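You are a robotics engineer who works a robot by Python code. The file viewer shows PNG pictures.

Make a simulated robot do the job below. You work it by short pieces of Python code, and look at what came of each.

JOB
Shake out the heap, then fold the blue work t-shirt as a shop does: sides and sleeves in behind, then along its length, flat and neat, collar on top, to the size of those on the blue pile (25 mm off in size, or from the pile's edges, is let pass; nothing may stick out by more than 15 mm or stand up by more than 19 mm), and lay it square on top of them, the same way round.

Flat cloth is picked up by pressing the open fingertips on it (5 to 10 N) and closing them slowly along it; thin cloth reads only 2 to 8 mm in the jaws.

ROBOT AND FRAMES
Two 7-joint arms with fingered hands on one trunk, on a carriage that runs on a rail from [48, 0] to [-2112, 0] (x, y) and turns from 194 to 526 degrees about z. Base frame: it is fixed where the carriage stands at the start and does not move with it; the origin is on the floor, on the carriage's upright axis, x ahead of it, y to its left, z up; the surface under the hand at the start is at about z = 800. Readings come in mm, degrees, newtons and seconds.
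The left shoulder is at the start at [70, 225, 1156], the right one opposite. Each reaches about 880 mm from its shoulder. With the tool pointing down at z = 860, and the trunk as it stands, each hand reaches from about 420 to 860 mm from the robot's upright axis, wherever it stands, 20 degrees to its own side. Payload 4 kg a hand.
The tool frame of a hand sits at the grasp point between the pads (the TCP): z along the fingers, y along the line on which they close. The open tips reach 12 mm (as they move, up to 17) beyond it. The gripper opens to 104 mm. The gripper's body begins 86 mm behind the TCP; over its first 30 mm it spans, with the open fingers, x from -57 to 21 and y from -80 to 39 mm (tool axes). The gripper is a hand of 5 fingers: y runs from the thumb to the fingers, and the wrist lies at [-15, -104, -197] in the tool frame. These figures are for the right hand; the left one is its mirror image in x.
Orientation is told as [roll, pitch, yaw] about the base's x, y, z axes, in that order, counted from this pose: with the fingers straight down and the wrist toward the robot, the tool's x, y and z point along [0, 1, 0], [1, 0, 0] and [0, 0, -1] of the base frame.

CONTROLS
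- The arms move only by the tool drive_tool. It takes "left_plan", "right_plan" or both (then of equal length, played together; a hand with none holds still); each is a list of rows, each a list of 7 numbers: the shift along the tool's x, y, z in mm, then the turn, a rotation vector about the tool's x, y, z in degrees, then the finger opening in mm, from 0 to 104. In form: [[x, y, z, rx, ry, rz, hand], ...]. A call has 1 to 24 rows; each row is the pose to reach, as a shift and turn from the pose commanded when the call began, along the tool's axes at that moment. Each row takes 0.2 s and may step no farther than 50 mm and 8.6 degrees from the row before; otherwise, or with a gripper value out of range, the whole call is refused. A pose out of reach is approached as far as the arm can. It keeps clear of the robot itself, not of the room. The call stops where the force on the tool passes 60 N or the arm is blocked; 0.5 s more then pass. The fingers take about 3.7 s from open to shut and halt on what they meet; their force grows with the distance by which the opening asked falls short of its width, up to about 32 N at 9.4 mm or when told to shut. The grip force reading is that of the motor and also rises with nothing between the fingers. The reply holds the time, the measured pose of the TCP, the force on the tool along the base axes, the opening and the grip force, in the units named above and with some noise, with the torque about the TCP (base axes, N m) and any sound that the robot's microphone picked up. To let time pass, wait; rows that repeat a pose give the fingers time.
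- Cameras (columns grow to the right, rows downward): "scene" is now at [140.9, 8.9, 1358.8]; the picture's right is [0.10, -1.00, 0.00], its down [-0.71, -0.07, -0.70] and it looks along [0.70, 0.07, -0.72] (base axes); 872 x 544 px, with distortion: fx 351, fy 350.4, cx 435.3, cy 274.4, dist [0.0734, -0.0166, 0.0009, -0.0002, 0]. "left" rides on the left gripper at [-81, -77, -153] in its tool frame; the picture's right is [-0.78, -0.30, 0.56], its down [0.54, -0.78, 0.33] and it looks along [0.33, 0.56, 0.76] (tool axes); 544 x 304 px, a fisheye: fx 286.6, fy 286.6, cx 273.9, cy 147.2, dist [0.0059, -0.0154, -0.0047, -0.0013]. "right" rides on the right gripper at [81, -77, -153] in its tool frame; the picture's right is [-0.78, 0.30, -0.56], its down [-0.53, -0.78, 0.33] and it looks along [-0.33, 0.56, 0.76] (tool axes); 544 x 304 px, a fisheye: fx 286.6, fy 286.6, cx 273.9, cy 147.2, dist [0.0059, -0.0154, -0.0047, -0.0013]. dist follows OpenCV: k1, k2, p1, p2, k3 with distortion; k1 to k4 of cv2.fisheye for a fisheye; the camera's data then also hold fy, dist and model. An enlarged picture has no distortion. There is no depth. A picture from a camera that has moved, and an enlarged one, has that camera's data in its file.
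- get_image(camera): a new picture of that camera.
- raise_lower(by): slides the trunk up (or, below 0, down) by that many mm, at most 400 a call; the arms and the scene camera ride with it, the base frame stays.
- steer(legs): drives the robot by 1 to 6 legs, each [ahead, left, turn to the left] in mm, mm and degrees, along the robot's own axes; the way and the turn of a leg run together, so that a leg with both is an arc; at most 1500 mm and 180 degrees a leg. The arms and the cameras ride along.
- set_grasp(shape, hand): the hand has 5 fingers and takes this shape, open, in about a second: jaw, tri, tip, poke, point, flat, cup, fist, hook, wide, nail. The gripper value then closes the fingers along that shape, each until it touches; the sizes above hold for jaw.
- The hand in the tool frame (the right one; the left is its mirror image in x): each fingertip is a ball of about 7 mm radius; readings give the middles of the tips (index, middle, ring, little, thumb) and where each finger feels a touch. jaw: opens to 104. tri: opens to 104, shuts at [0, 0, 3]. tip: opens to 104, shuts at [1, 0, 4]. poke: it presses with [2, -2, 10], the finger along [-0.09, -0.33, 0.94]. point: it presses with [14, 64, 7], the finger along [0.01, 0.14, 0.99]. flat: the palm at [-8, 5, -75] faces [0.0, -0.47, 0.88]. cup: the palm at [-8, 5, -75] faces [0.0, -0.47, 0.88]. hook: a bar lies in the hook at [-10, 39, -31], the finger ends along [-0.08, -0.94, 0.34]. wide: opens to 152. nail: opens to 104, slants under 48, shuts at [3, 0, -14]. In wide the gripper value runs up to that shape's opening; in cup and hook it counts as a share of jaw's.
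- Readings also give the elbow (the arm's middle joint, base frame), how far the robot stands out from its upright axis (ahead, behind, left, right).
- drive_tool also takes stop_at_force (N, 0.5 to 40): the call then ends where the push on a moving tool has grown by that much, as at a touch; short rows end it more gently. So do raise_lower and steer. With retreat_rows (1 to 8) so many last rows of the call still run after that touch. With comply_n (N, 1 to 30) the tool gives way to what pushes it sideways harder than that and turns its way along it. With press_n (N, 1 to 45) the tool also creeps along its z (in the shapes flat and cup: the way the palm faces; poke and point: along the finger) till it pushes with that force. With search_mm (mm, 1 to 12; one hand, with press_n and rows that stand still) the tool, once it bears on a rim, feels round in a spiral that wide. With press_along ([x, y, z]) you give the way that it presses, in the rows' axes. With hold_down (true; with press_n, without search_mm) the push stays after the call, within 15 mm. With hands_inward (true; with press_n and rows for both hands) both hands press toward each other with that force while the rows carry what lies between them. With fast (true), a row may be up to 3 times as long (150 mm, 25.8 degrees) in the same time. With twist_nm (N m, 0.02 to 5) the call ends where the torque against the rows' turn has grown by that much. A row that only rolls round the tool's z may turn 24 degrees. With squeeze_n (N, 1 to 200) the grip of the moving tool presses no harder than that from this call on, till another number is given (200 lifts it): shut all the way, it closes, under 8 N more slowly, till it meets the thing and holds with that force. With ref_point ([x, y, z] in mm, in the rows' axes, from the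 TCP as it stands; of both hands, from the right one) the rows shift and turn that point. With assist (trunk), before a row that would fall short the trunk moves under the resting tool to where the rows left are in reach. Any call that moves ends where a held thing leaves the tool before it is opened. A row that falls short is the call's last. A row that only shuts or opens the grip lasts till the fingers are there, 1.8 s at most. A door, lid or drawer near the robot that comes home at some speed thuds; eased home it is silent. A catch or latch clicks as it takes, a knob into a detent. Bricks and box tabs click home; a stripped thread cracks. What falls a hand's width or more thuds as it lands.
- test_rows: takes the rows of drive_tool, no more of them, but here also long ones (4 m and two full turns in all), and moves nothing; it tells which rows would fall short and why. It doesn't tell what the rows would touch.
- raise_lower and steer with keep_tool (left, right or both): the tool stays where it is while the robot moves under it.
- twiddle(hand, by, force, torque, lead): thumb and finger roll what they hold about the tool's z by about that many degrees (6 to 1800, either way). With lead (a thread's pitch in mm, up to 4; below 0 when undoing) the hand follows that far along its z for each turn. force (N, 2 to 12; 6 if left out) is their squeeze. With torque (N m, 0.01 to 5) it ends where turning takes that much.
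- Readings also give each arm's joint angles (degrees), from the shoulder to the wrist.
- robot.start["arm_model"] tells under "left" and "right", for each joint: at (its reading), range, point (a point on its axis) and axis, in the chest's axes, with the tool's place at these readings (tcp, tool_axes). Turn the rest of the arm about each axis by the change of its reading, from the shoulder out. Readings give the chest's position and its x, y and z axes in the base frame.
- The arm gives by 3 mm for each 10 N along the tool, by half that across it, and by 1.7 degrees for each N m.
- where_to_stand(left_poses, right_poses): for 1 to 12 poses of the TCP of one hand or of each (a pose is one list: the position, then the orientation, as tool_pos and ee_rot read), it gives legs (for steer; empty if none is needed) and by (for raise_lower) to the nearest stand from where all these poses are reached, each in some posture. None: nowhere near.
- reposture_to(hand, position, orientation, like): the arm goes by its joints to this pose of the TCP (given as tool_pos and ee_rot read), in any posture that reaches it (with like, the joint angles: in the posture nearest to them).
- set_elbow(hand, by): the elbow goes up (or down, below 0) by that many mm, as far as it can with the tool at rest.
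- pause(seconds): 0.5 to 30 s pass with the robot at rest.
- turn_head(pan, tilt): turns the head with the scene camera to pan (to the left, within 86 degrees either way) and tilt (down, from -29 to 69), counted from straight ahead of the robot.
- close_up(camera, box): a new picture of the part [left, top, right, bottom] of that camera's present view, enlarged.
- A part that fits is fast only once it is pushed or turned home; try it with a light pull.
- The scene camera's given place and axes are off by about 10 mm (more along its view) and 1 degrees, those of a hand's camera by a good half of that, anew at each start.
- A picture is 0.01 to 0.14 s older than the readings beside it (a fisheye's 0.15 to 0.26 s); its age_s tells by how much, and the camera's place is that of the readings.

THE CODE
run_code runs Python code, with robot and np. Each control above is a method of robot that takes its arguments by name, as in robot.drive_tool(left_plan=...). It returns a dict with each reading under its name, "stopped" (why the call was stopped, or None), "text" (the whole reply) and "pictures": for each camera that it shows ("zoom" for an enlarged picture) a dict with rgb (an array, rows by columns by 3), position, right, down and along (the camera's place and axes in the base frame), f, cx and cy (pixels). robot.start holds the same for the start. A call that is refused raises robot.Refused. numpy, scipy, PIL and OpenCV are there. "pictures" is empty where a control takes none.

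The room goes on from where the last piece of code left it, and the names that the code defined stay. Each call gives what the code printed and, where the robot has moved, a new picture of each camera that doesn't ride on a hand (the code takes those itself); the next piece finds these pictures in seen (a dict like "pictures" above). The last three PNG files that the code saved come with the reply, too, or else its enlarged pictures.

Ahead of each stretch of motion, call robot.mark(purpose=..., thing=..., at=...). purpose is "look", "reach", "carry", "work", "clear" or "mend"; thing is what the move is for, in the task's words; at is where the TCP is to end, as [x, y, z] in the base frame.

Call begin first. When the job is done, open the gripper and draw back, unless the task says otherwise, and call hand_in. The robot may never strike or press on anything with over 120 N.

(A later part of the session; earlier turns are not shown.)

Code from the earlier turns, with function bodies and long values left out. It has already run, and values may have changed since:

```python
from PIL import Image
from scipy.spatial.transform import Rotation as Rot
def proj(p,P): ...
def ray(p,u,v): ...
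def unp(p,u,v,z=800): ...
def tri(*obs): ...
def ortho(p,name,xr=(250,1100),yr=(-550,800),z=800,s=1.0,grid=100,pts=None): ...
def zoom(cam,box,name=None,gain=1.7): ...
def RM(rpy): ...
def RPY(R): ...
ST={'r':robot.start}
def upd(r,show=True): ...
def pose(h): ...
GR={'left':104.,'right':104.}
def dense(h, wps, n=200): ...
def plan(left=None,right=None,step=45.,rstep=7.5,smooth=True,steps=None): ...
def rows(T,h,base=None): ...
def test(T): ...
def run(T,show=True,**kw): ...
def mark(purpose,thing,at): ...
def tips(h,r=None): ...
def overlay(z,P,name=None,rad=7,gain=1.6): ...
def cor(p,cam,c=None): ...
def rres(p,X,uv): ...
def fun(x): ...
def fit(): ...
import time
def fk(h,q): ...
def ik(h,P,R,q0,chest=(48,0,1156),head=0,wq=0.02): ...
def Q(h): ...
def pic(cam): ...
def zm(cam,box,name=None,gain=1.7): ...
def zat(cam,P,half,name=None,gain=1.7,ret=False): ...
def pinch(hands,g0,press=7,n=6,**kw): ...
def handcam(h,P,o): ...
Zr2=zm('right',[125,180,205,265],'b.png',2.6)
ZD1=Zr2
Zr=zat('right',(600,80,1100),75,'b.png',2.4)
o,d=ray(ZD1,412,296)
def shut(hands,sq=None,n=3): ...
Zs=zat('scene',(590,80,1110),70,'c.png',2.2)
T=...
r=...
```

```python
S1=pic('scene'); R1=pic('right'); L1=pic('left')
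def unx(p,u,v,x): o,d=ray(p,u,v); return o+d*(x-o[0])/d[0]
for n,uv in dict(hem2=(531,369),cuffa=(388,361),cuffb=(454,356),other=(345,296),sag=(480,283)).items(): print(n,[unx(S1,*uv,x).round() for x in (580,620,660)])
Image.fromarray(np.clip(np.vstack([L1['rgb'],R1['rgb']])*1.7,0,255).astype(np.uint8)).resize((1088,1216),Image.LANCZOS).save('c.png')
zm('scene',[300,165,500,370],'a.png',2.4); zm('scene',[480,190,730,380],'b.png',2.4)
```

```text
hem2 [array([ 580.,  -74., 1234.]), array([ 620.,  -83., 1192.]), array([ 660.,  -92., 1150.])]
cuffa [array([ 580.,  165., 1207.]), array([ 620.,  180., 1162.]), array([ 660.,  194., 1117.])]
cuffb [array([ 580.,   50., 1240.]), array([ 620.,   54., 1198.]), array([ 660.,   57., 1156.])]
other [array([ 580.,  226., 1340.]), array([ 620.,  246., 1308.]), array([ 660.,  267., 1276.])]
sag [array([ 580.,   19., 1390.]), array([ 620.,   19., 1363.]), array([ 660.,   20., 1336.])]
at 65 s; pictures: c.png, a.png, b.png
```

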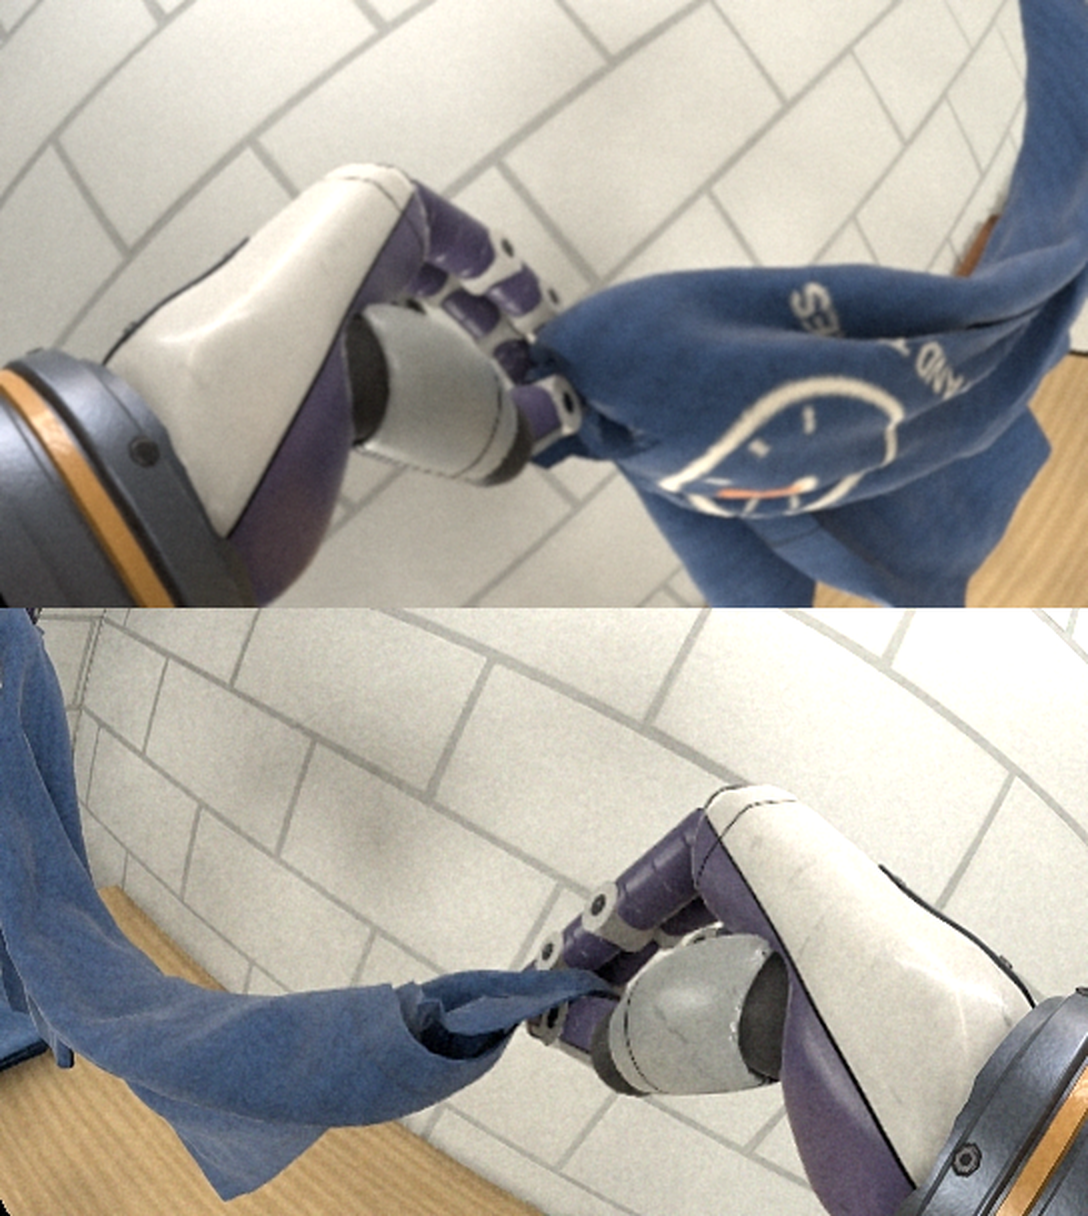

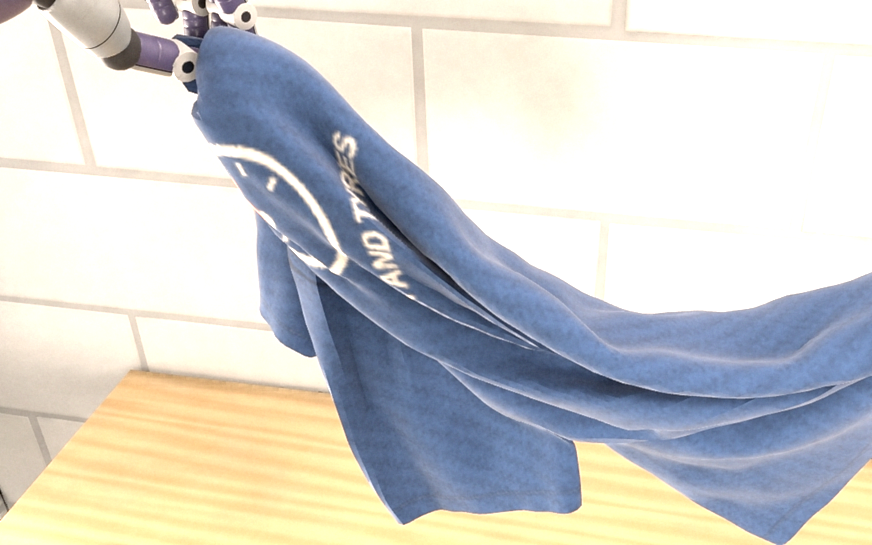

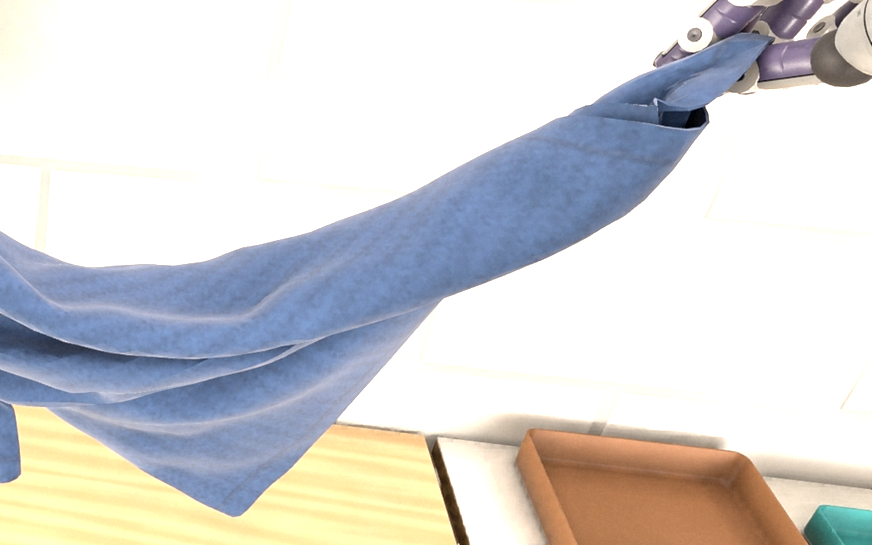

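```python
T=plan(left=[((620,220,1380),(-15,-35,-20),0),((620,130,1220),(-35,-30,-10),0)],
       right=[((615,-140,1620),(5,-42,22),0),((620,-60,1700),(-10,-48,28),0)],step=42,rstep=6)
r=test(T)
if 'every row' in r['text']:
    mark('work','blue work t-shirt (hang it from the hem corner)',(620,130,1220))
    r=run(T,show=False)
    mark('clear','blue work t-shirt (let the neck go)',(600,260,1230))
    r=robot.drive_tool(left_plan=[[0,0,0,0,0,0,45.]]); upd(r,False); GR['left']=45.
    r=run(plan(left=[((600,260,1230),(-70,-5,5),80)],step=35))
    time.sleep(2)
    zat('scene',(620,0,1350),330,'a.png',2.0)
```

```text
9 rows; every row is in reach
left fingertips at the last pose, as now bent (base frame): [[632.0, 120.0, 1227.0], [636.0, 134.0, 1218.0], [639.0, 148.0, 1210.0], [642.0, 169.0, 1212.0], [615.0, 128.0, 1218.0]]
right fingertips at the last pose, as now bent (base frame): [[625.0, -51.0, 1700.0], [625.0, -69.0, 1697.0], [631.0, -85.0, 1702.0], [627.0, -102.0, 1713.0], [621.0, -60.0, 1696.0]]
t 70.6 stopped: None
  left [600.5, 259.2, 1229.6] [-69.8, -5.3, 4.5] F [0.1, -0.1, 0.0] w 80.9 g 0.1 q [31.6, 63.3, -40.6, 91.3, 140.0, -28.1, -3.8] el [169.0, 523.0, 1310.0]
  right [621.1, -61.0, 1699.0] [-9.7, -48.2, 27.8] F [-0.1, 0.5, -1.2] w 0.0 g 24.1 q [106.2, 29.0, -53.9, 95.1, -132.4, 70.6, -142.4] el [360.0, -376.0, 1539.0]
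at 73 s; pictures: scene, a.png
```

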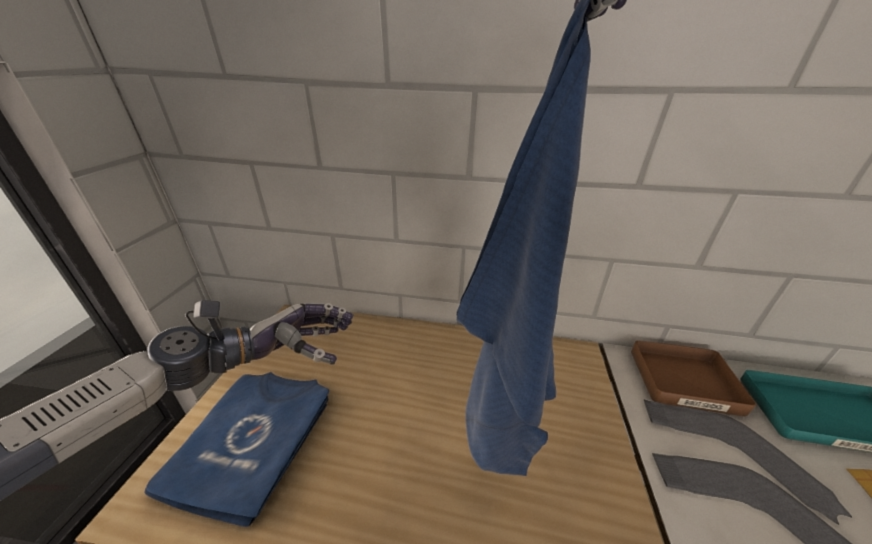

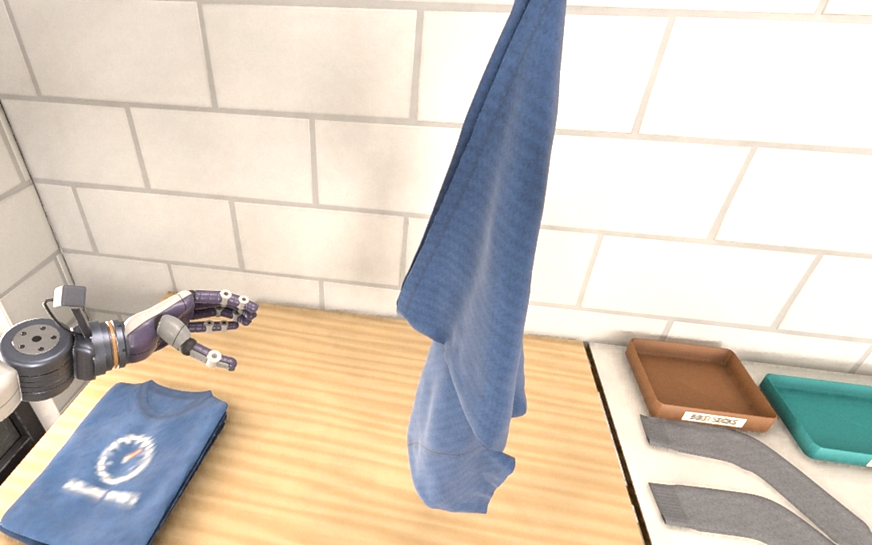

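```python
S1=pic('scene'); L1=pic('left'); R1=pic('right')
Image.fromarray(np.clip(np.vstack([L1['rgb'],R1['rgb']])*1.7,0,255).astype(np.uint8)).resize((1088,1216),Image.LANCZOS).save('c.png')
Zs=zm('scene',[440,270,580,490],'a.png',2.2)
Zl=zm('left',[330,20,544,304],'b.png',2.0)
```

```text
at 74 s; pictures: c.png, a.png, b.png
```

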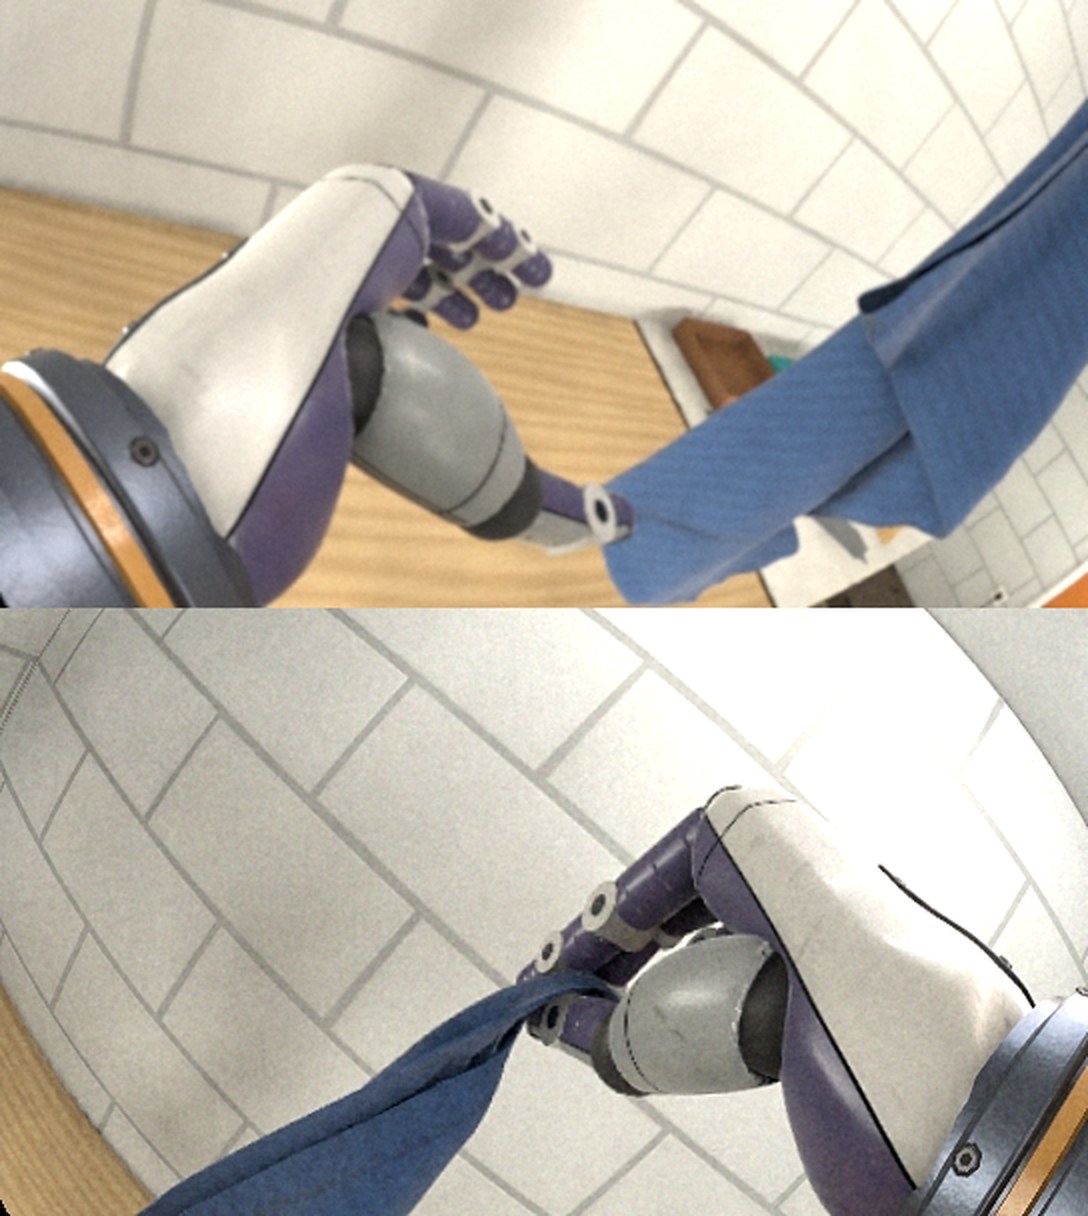

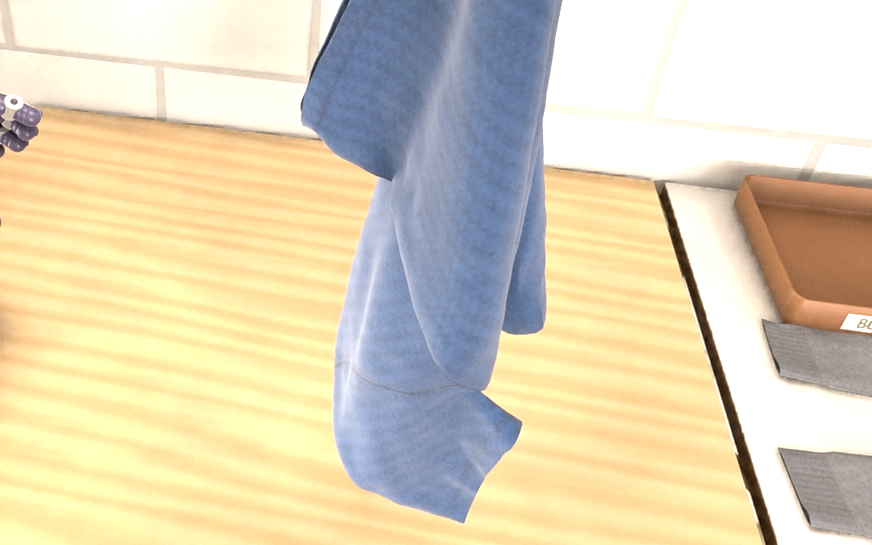

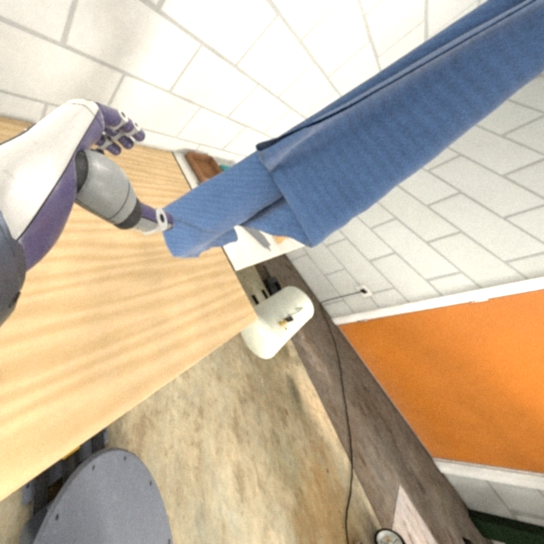

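```python
P0=pose('right')[0]
for n,a,b in [('hem2',(302,120),(431,155)),('cuff low',(464,521),(352,298)),('cuff up',(521,424),(398,275)),('side bend',(390,179),(470,268))]:
    X,e=tri((Zs,*a),(L1,*b)); print(n,X.round(),e,np.linalg.norm(X-P0).round())
Zl=zm('left',[395,110,485,200],'b.png',2.0)
Zs2=zm('scene',[440,280,510,350],'a.png',2.4)
```

```text
hem2 [ 636.   54. 1275.] [0.9, 0.9] 440.0
cuff low [ 572. -102.  933.] [3.6, 3.6] 768.0
cuff up [ 574. -124. 1052.] [7.1, 7.1] 652.0
side bend [ 535.    6. 1262.] [48.6, 48.6] 451.0
at 74 s; pictures: b.png, a.png
```

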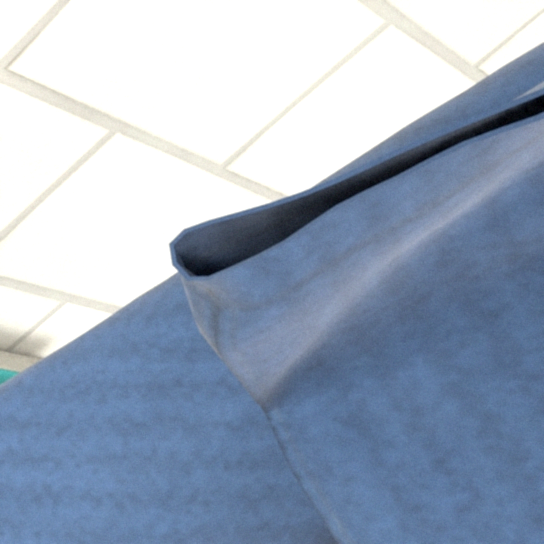

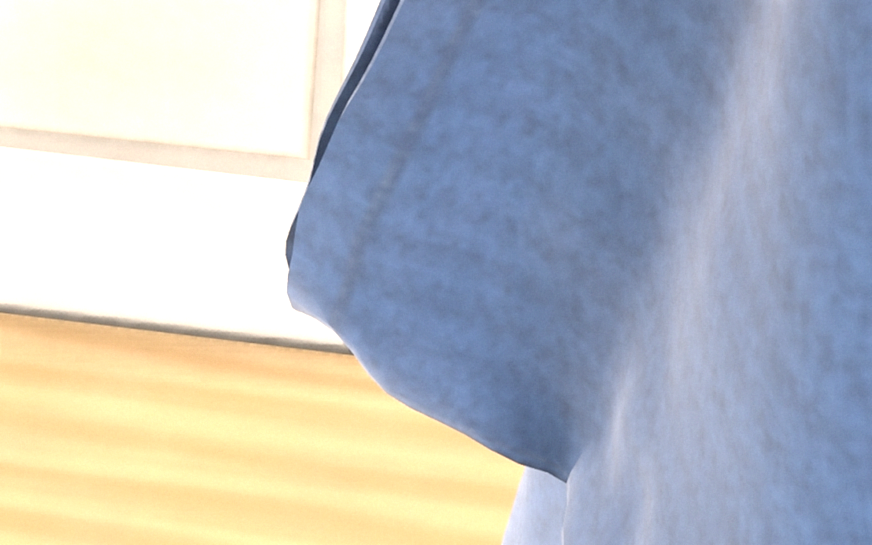

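```python
def epi(pa,uva,pb,poly):
    # point on ray a whose projection in b is closest to a polyline
    o,d=ray(pa,*uva); ts=np.arange(150,1200,1.); X=o+d*ts[:,None]; uv=proj(pb,X)
    poly=np.array(poly,float); pp=np.concatenate([np.linspace(poly[i],poly[i+1],60) for i in range(len(poly)-1)])
    D=np.linalg.norm(uv[:,None]-pp[None],axis=2).min(1); i=D.argmin(); return X[i].round(),round(D[i],1)
print(tri((Zs2,290,298),(Zl,178,270)))
side=[(178,270),(215,350),(268,410),(335,540)]
for uv in [(330,325),(390,395),(480,442),(567,482)]: print(uv,epi(Zs2,uv,Zl,side))
hem=[(178,270),(205,277),(280,240),(340,203),(440,155),(544,108)]
for uv in [(300,215),(330,140),(400,5)]: print(uv,epi(Zs2,uv,Zl,hem))
```

```text
(array([ 636.22,   54.56, 1272.82]), [0.7, 0.7])
(330, 325) (array([ 635.,   45., 1269.]), np.float64(0.3))
(390, 395) (array([ 624.,   30., 1260.]), np.float64(1.4))
(480, 442) (array([ 619.,   10., 1253.]), np.float64(1.2))
(567, 482) (array([ 615.,  -10., 1248.]), np.float64(0.6))
(300, 215) (array([ 624.,   52., 1307.]), np.float64(0.6))
(330, 140) (array([ 620.,   47., 1331.]), np.float64(1.1))
(400, 5) (array([ 630.,   35., 1359.]), np.float64(66.1))
at 74 s; pictures: none, as the robot has not moved
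```

```python
mark('reach','blue work t-shirt (second hem corner)',(628,27,1285))
T=plan(left=[((630,110,1283),(-85,0,-5),66),((628,27,1285),(-85,0,-5),60)],steps=[42,28])
r=run(T,show=False)
z=zat('left',pose('left')[0],60,'a.png',1.8)
Zs=zat('scene',(628,27,1285),70,'b.png',2.2)
upd(r)
```

```text
t 76.4 stopped: None
  left [628.9, 28.5, 1286.1] [-85.2, 0.2, -4.8] F [0.0, 0.5, 0.2] w 59.9 g 0.0 q [52.7, 40.6, -61.3, 89.7, 132.6, -17.2, 17.0] el [290.0, 433.0, 1287.0]
  right [620.7, -59.7, 1699.2] [-9.8, -48.2, 27.8] F [-0.5, 0.6, -1.7] w 0.0 g 24.4 q [106.2, 29.0, -54.0, 95.2, -132.4, 70.5, -142.4] el [360.0, -376.0, 1539.0]
at 77 s; pictures: scene, a.png, b.png
```

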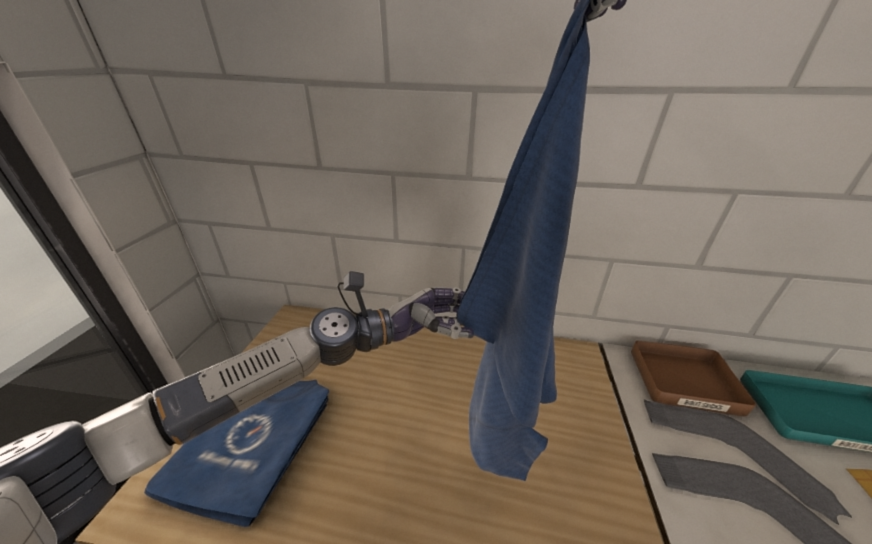

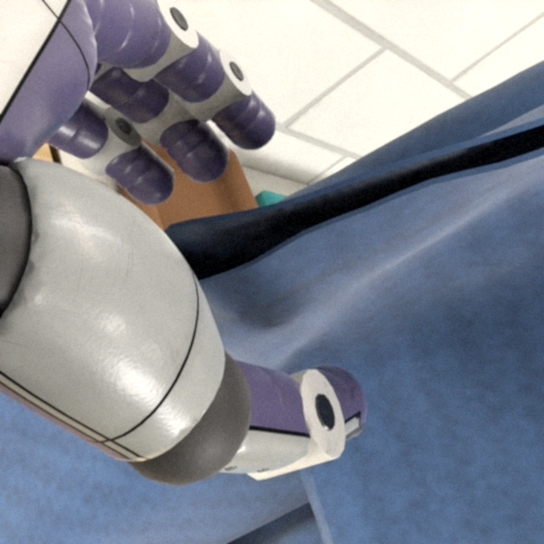

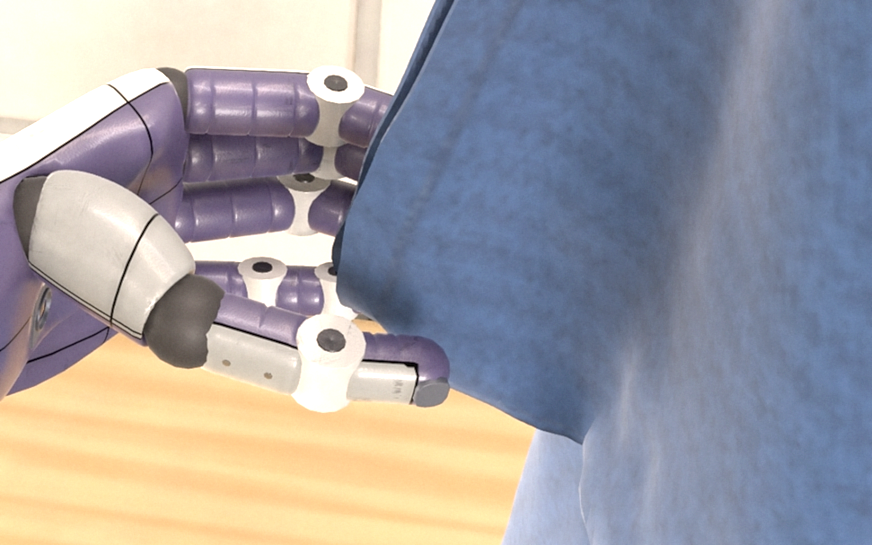

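```python
r=shut(['left'],24,3); print(r['left_fingertips'])
z=zat('left',pose('left')[0],50,'b.png',1.8)
T=plan(left=[((625,130,1400),(-50,-15,-5),0),((620,195,1610),(-10,-35,-10),0)],
       right=[((620,-130,1680),(-5,-42,18),0),((620,-195,1610),(0,-35,10),0)],step=42,rstep=7)
r=test(T)
if 'every row' in r['text'] and ST['r']['left_grasp_force']>10:
    mark('work','blue work t-shirt (spread by the hem)',(620,195,1610))
    r=run(T)
    time.sleep(2)
    zat('scene',(620,0,1330),330,'a.png',2.0)
```

```text
t 81.1 stopped: None
  left [629.2, 27.6, 1286.0] [-85.1, 0.2, -4.9] F [0.3, 0.1, 0.2] w 0.0 g 24.0 q [52.8, 40.6, -61.4, 89.7, 132.5, -17.2, 17.0] el [290.0, 433.0, 1287.0]
  right [620.9, -60.3, 1699.1] [-9.8, -48.2, 27.8] F [-0.1, 0.4, -1.2] w 0.0 g 24.3 q [106.2, 29.0, -54.0, 95.2, -132.4, 70.5, -142.4] el [360.0, -376.0, 1539.0]
[[-6.3, 2.2, 3.6], [6.7, 1.3, 4.2], [26.4, -0.5, 0.5], [43.2, 41.1, -12.0], [0.7, -12.1, 3.2]]
13 rows; every row is in reach
left fingertips at the last pose, as now bent (base frame): [[621.0, 189.0, 1608.0], [625.0, 201.0, 1605.0], [627.0, 221.0, 1606.0], [658.0, 234.0, 1637.0], [611.0, 196.0, 1600.0]]
right fingertips at the last pose, as now bent (base frame): [[626.0, -187.0, 1610.0], [621.0, -204.0, 1607.0], [625.0, -222.0, 1610.0], [621.0, -239.0, 1621.0], [619.0, -195.0, 1607.0]]
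t 84.8 stopped: None
  left [619.6, 195.7, 1609.7] [-10.0, -34.9, -9.8] F [0.3, -0.5, -0.5] w 0.0 g 24.3 q [129.4, 54.7, -94.5, 100.1, 77.7, -50.9, 47.9] el [235.0, 491.0, 1576.0]
  right [619.4, -195.7, 1610.4] [-0.3, -34.8, 10.3] F [-0.5, 0.5, -0.9] w 0.0 g 24.6 q [100.1, 45.1, -52.7, 101.6, -123.5, 79.0, -140.4] el [315.0, -455.0, 1498.0]
at 87 s; pictures: scene, b.png, a.png
```

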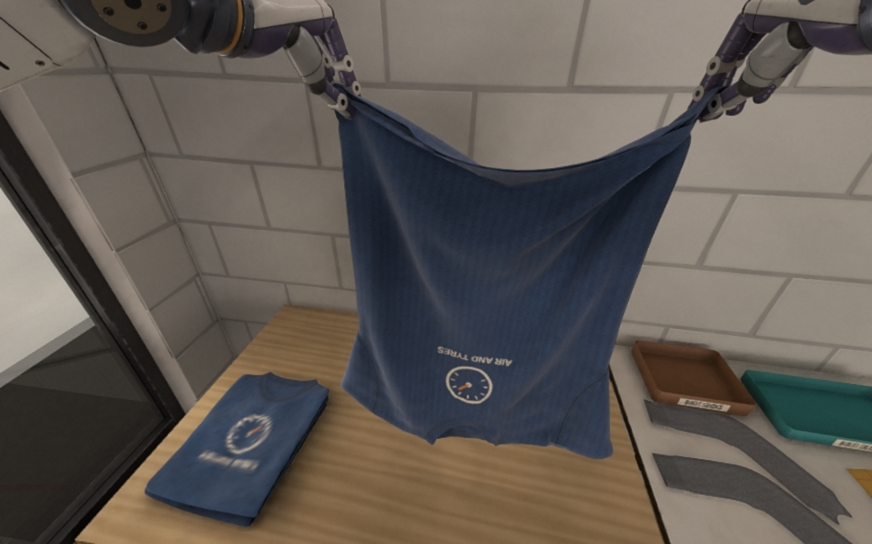

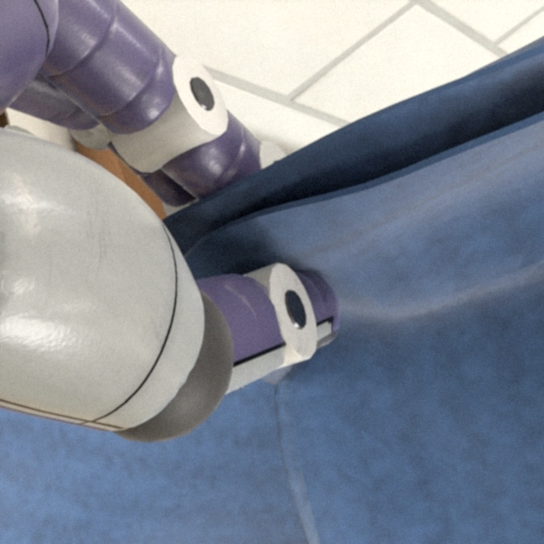

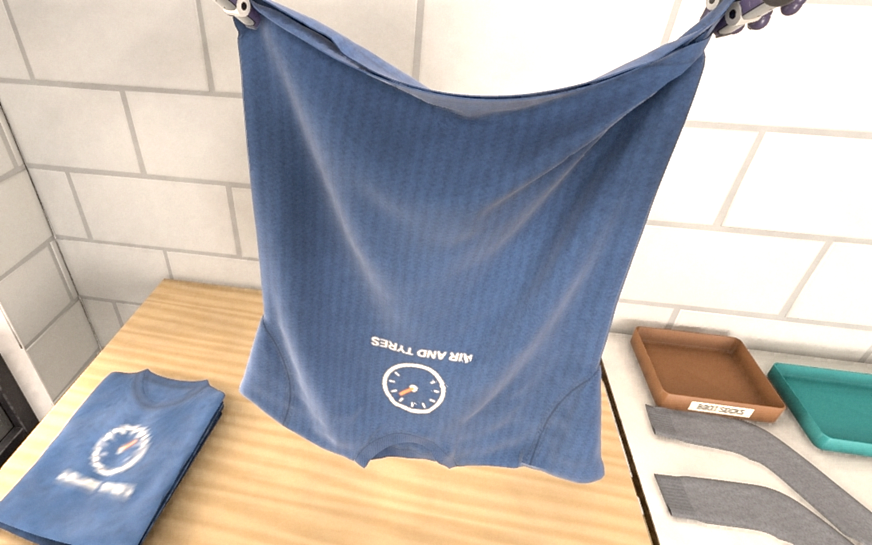

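```python
S1=pic('scene'); L1=pic('left'); R1=pic('right')
for n,uv in dict(neckL=(433,443),neckR=(495,445),pitL=(359,333),pitR=(610,368),slL=(342,385),slR=(610,456),sag=(520,170),hemL=(338,115),hemR=(692,135),gauge=(468,385)).items(): print(n,[unx(S1,*uv,x).round() for x in (600,620,640)])
Image.fromarray(np.clip(np.vstack([L1['rgb'],R1['rgb']])*1.7,0,255).astype(np.uint8)).resize((1088,1216),Image.LANCZOS).save('c.png')
zm('scene',[320,300,640,480],'a.png',2.2)
zm('scene',[620,60,760,170],'b.png',2.2)
```

```text
neckL [array([600.,  87., 953.]), array([620.,  90., 920.]), array([640.,  93., 887.])]
neckR [array([600., -41., 984.]), array([620., -44., 952.]), array([640., -46., 920.])]
pitL [array([ 600.,  221., 1245.]), array([ 620.,  231., 1225.]), array([ 640.,  240., 1206.])]
pitR [array([ 600., -195., 1241.]), array([ 620., -205., 1221.]), array([ 640., -215., 1201.])]
slL [array([ 600.,  272., 1099.]), array([ 620.,  284., 1072.]), array([ 640.,  295., 1046.])]
slR [array([ 600., -251., 1015.]), array([ 620., -264.,  985.]), array([ 640., -276.,  955.])]
sag [array([ 600.,  -15., 1546.]), array([ 620.,  -16., 1540.]), array([ 640.,  -17., 1534.])]
hemL [array([ 600.,  206., 1597.]), array([ 620.,  215., 1594.]), array([ 640.,  224., 1590.])]
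hemR [array([ 600., -181., 1589.]), array([ 620., -190., 1585.]), array([ 640., -199., 1582.])]
gauge [array([ 600.,   24., 1150.]), array([ 620.,   24., 1126.]), array([ 640.,   24., 1102.])]
at 89 s; pictures: c.png, a.png, b.png
```

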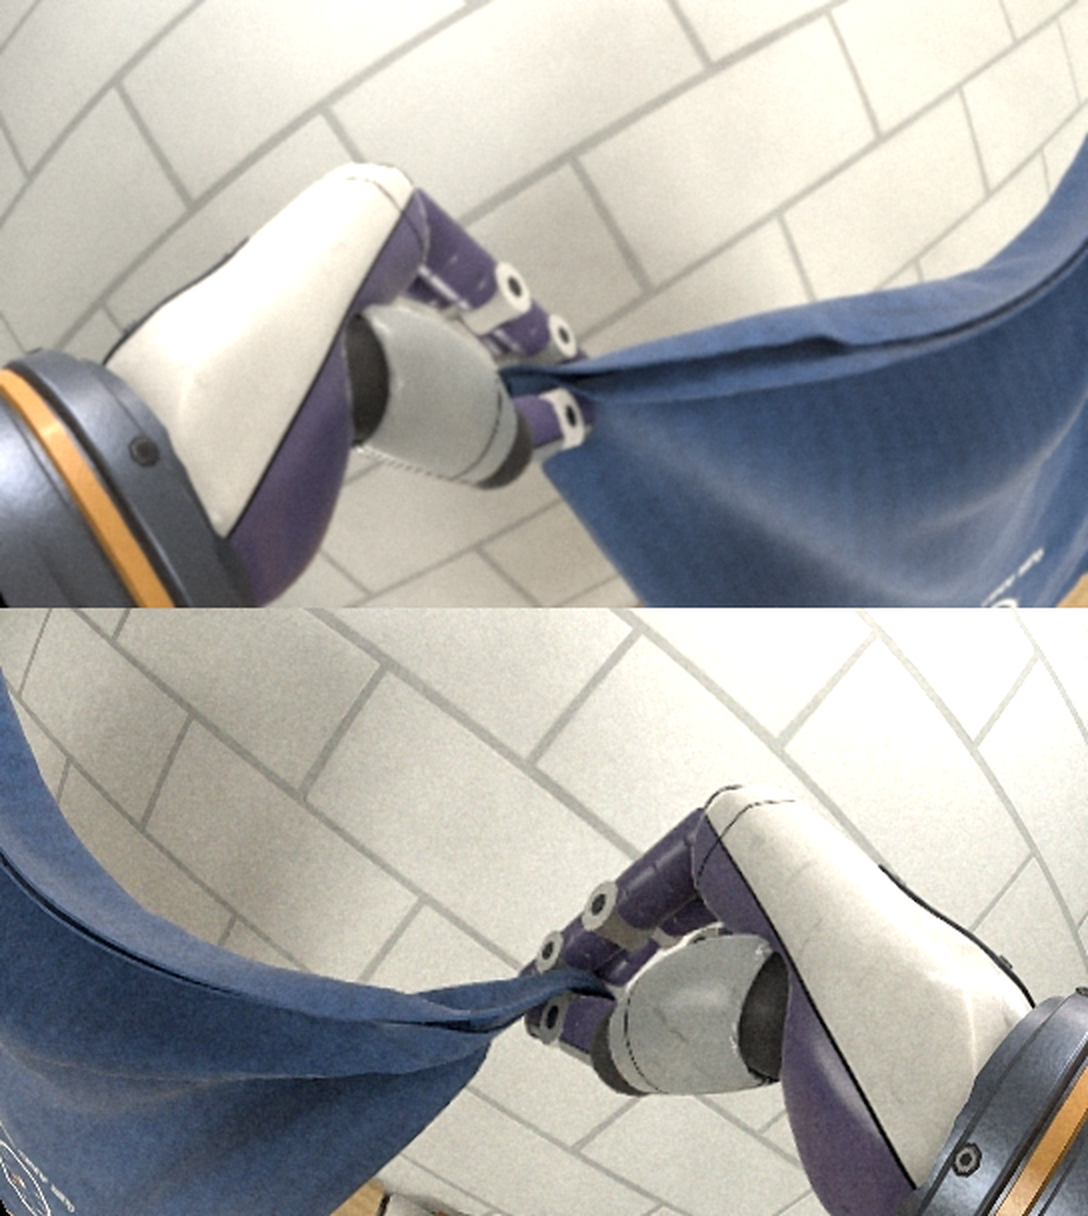

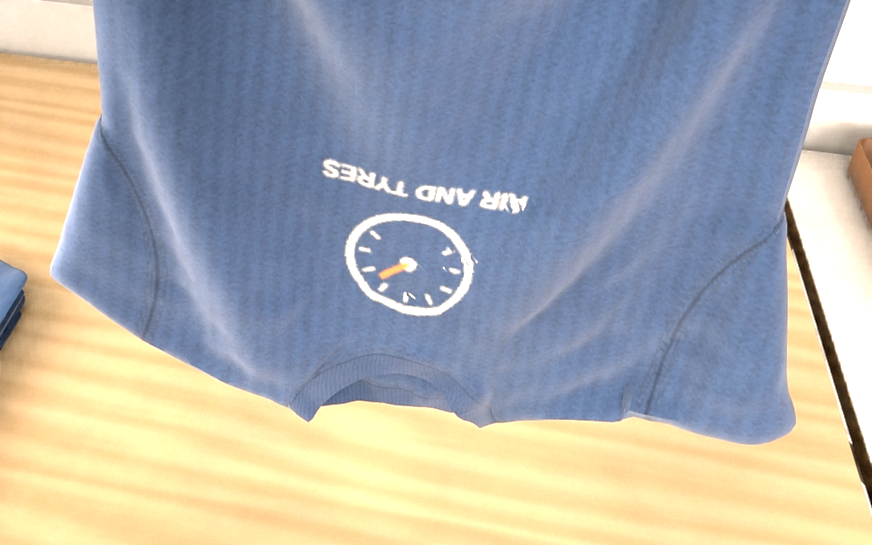

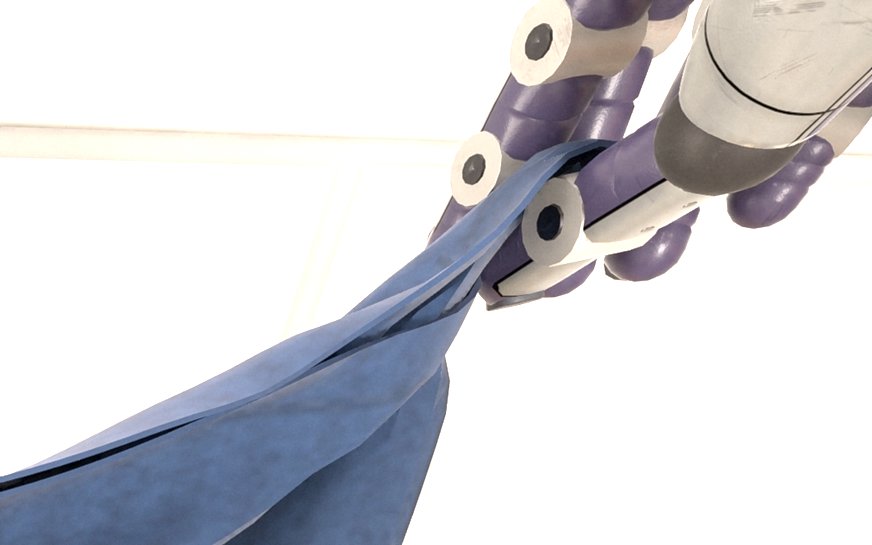

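```python
mark('work','blue work t-shirt (shake out)',(620,212,1610))
def TT(h,L): 
    P,R=pose(h); return [(np.array(p,float),R,0.) for p in L]
seq=[(620,1630),(650,1700),(600,1610),(600,1610),(650,1700),(600,1610),(600,1610),(650,1700),(615,1620),(620,1610),(620,1610)]
T={'left':TT('left',[(x,211,z) for x,z in seq]),'right':TT('right',[(x,-211,z) for x,z in seq])}
r=run(T,fast=True)
time.sleep(2.5)
print(r['left_fingertips'],r['right_fingertips'])
zat('scene',(620,0,1330),330,'a.png',2.0)
```

```text
t 92.4 stopped: None
  left [619.9, 211.2, 1610.0] [-10.2, -34.8, -9.7] F [0.2, -0.5, -0.3] w 0.0 g 23.4 q [129.8, 56.3, -95.0, 99.6, 79.6, -50.3, 45.2] el [229.0, 497.0, 1572.0]
  right [620.4, -210.5, 1610.0] [-0.1, -35.0, 9.9] F [-0.4, 0.7, -0.9] w 0.0 g 23.5 q [99.0, 46.6, -51.2, 101.5, -123.1, 78.6, -141.9] el [310.0, -461.0, 1492.0]
[[-6.3, 2.2, 3.6], [6.7, 1.3, 4.2], [26.6, -1.2, -0.2], [43.2, 41.1, -12.0], [0.7, -12.1, 3.2]] [[7.5, 6.3, 4.9], [-9.5, -1.9, 3.3], [-26.3, 0.1, 0.9], [-43.6, 1.4, -11.4], [-0.5, -2.4, 2.4]]
at 95 s; pictures: scene, a.png
```

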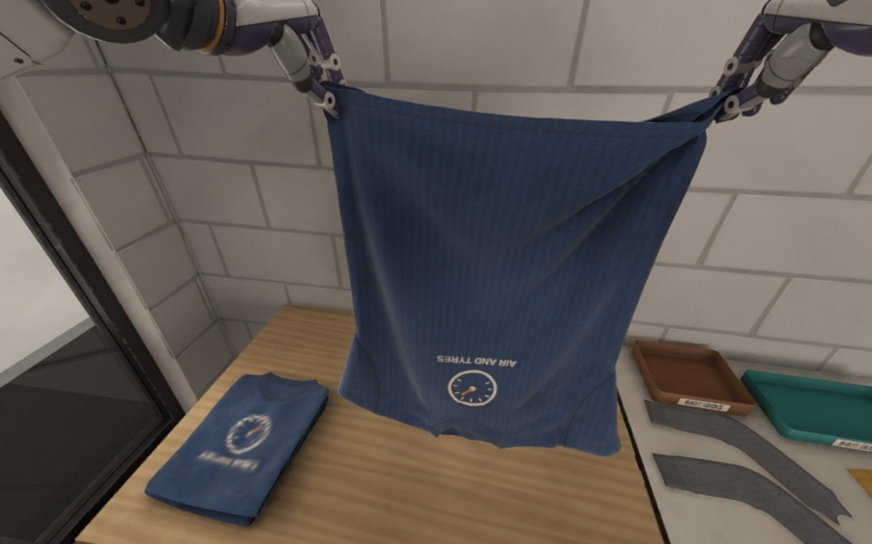

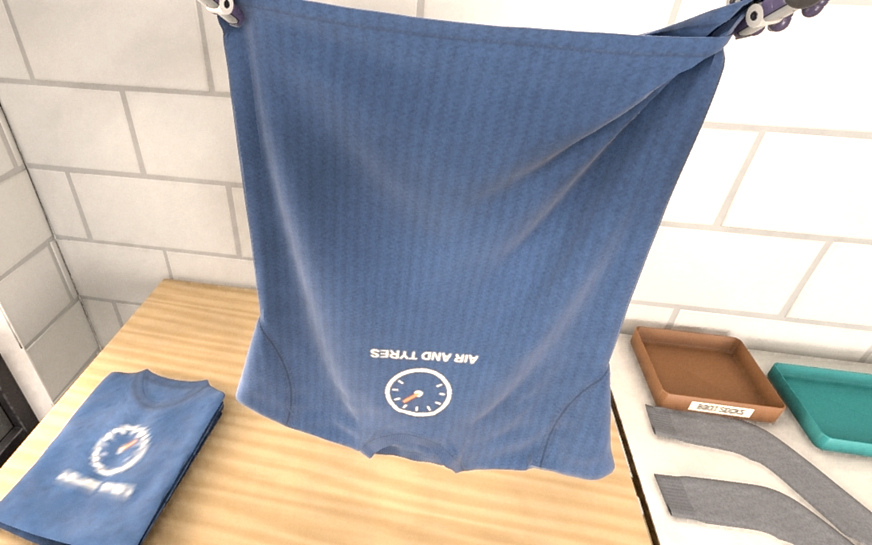

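```python
zm('scene',[640,65,760,175],'a.png',2.6)
zm('right',[130,130,340,304],'b.png',2.2)
zm('scene',[290,55,400,150],'c.png',2.6)
```

```text
at 95 s; pictures: a.png, b.png, c.png
```

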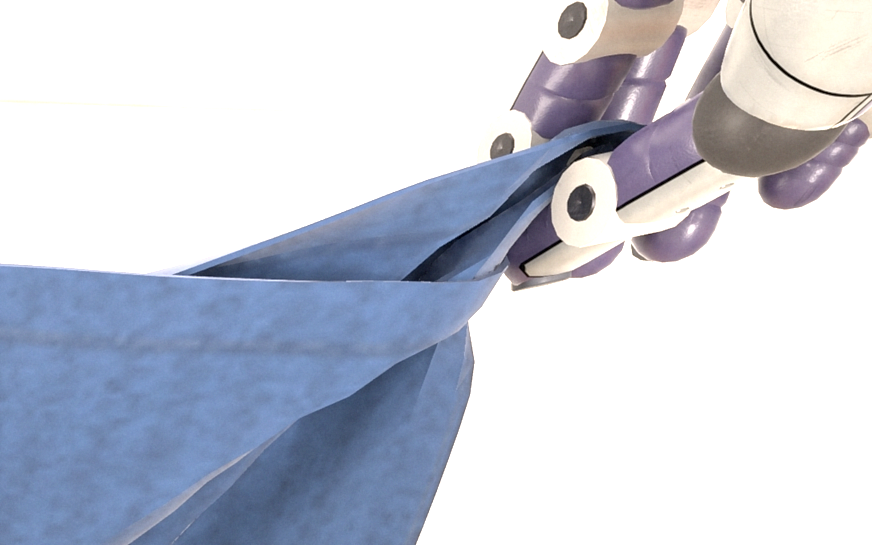

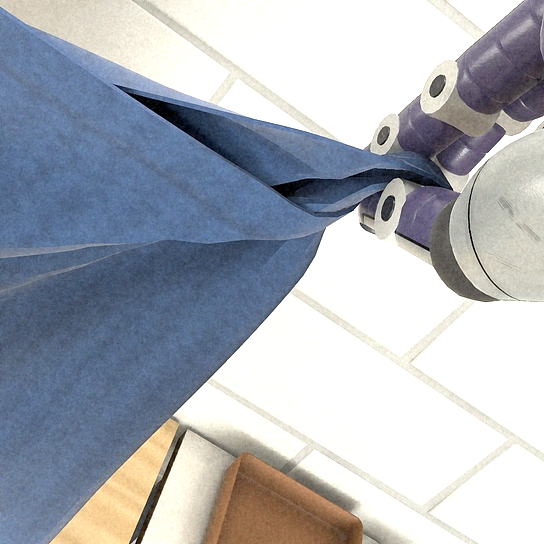

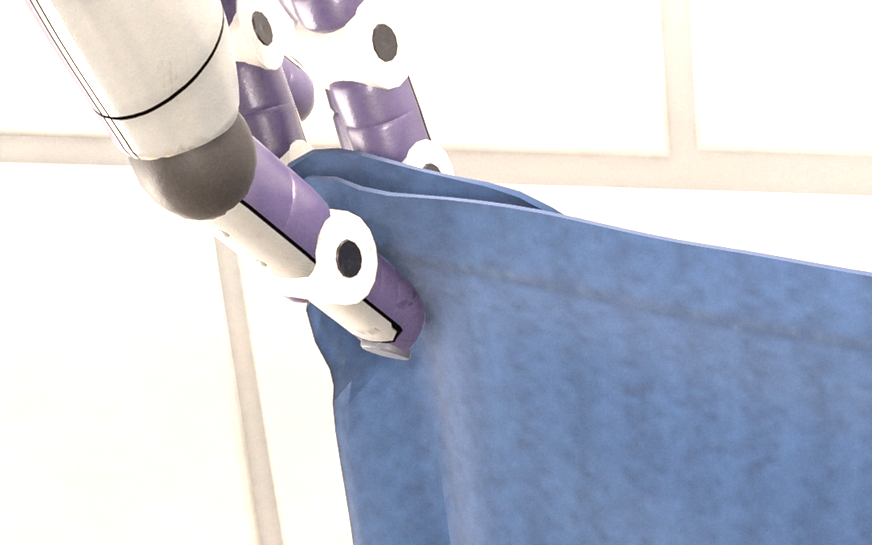

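```python
T=plan(left=[((620,150,1700),(-5,-45,-45),0)],right=[((590,-90,1400),(25,-20,5),0)],step=42,rstep=6)
T2=dict(left=[((620,100,1720),(0,-50,-95),0)],right=[((600,-230,1200),(75,0,-10),80)])
r=test(T)
ch=ST['r']['chest position']
for h in T:
    q=Q(h)
    for p,o,g in T[h]: q,e,er,pp=ik(h,p,o,q,ch)
    a=T[h][-1]; b=T2[h][0]
    for s in np.linspace(0,1,6):
        q,e,er,pp=ik(h,a[0]*(1-s)+np.array(b[0])*s,a[1]@Rot.from_rotvec(s*Rot.from_matrix(a[1].T@RM(b[1])).as_rotvec()).as_matrix(),q,ch)
    print(h,q.round(),round(e),pp[3].round(),pp[5].round())
```

```text
6 rows; every row is in reach
left fingertips at the last pose, as now bent (base frame): [[618.0, 142.0, 1699.0], [627.0, 151.0, 1697.0], [639.0, 168.0, 1698.0], [667.0, 164.0, 1735.0], [615.0, 154.0, 1689.0]]
right fingertips at the last pose, as now bent (base frame): [[594.0, -81.0, 1401.0], [590.0, -97.0, 1393.0], [595.0, -114.0, 1389.0], [596.0, -134.0, 1394.0], [588.0, -89.0, 1397.0]]
left [117.  11. -55.   7. 145. -99. -59.] 8 [ 365.  272. 1606.] [ 642.  316. 1761.]
right [  18.   52.  -23.   95.  -66.   27. -161.] 0 [ 154. -487. 1240.] [ 463. -403. 1237.]
at 95 s; pictures: scene
```

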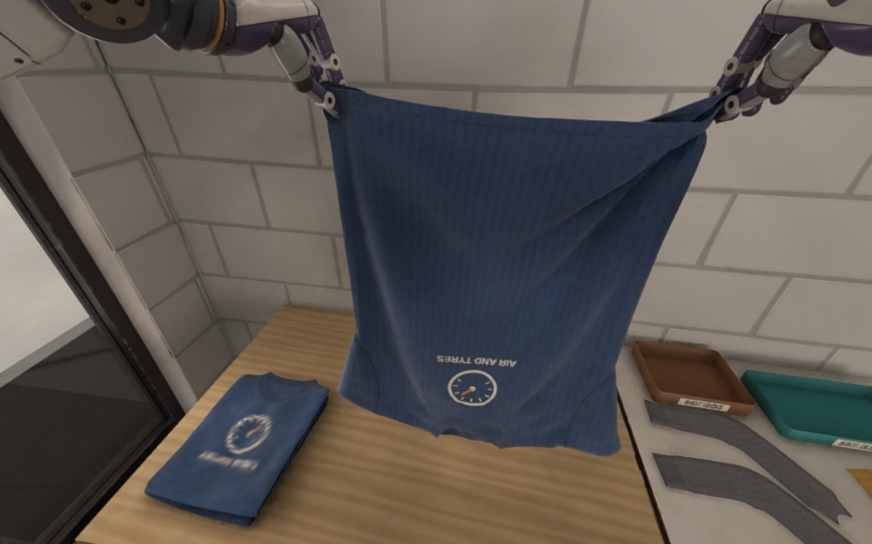

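```python
T=plan(left=[((590,130,1690),(-5,-45,-45),0)],right=[((560,-60,1380),(25,-20,5),0)],step=42,rstep=6)
mark('work','blue work t-shirt (hang it from the left corner)',(560,-60,1380))
r=run(T,show=False)
mark('clear','blue work t-shirt (let the right corner go)',(590,-250,1230))
r=robot.drive_tool(right_plan=[[0,0,0,0,0,0,45.]]); upd(r,False); GR['right']=45.
T=plan(left=[((580,110,1690),(-3,-45,-58),0),((550,60,1690),(0,-45,-90),0)],right=[((545,-170,1390),(40,-15,0),60),((590,-250,1230),(70,0,-10),75)],step=40,rstep=6)
r=test(T)
if 'every row' in r['text']: r=run(T)
time.sleep(2.5)
S1=pic('scene'); R1=pic('right')
zat('scene',(560,40,1250),330,'a.png',2.0)
Image.fromarray(np.clip(R1['rgb']*1.7,0,255).astype(np.uint8)).resize((1088,608),Image.LANCZOS).save('c.png')
```

```text
9 rows; every row is in reach
left fingertips at the last pose, as now bent (base frame): [[544.0, 56.0, 1688.0], [557.0, 56.0, 1687.0], [577.0, 60.0, 1689.0], [593.0, 39.0, 1727.0], [550.0, 66.0, 1679.0]]
right fingertips at the last pose, as now bent (base frame): [[619.0, -250.0, 1235.0], [619.0, -256.0, 1219.0], [618.0, -265.0, 1205.0], [617.0, -281.0, 1195.0], [560.0, -242.0, 1229.0]]
t 101.3 stopped: None
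  left [550.9, 57.8, 1689.3] [-0.4, -44.7, -90.0] F [0.3, 0.0, -1.3] w 0.0 g 24.5 q [105.7, 29.4, -54.4, 60.9, 141.2, -74.2, -38.9] el [360.0, 378.0, 1535.0]
  right [590.2, -251.2, 1230.2] [70.0, 0.1, -10.1] F [0.3, 0.0, -0.9] w 73.9 g 0.1 q [26.9, 65.3, -37.0, 99.3, -58.6, 21.4, -159.6] el [153.0, -529.0, 1313.0]
at 104 s; pictures: scene, a.png, c.png
```

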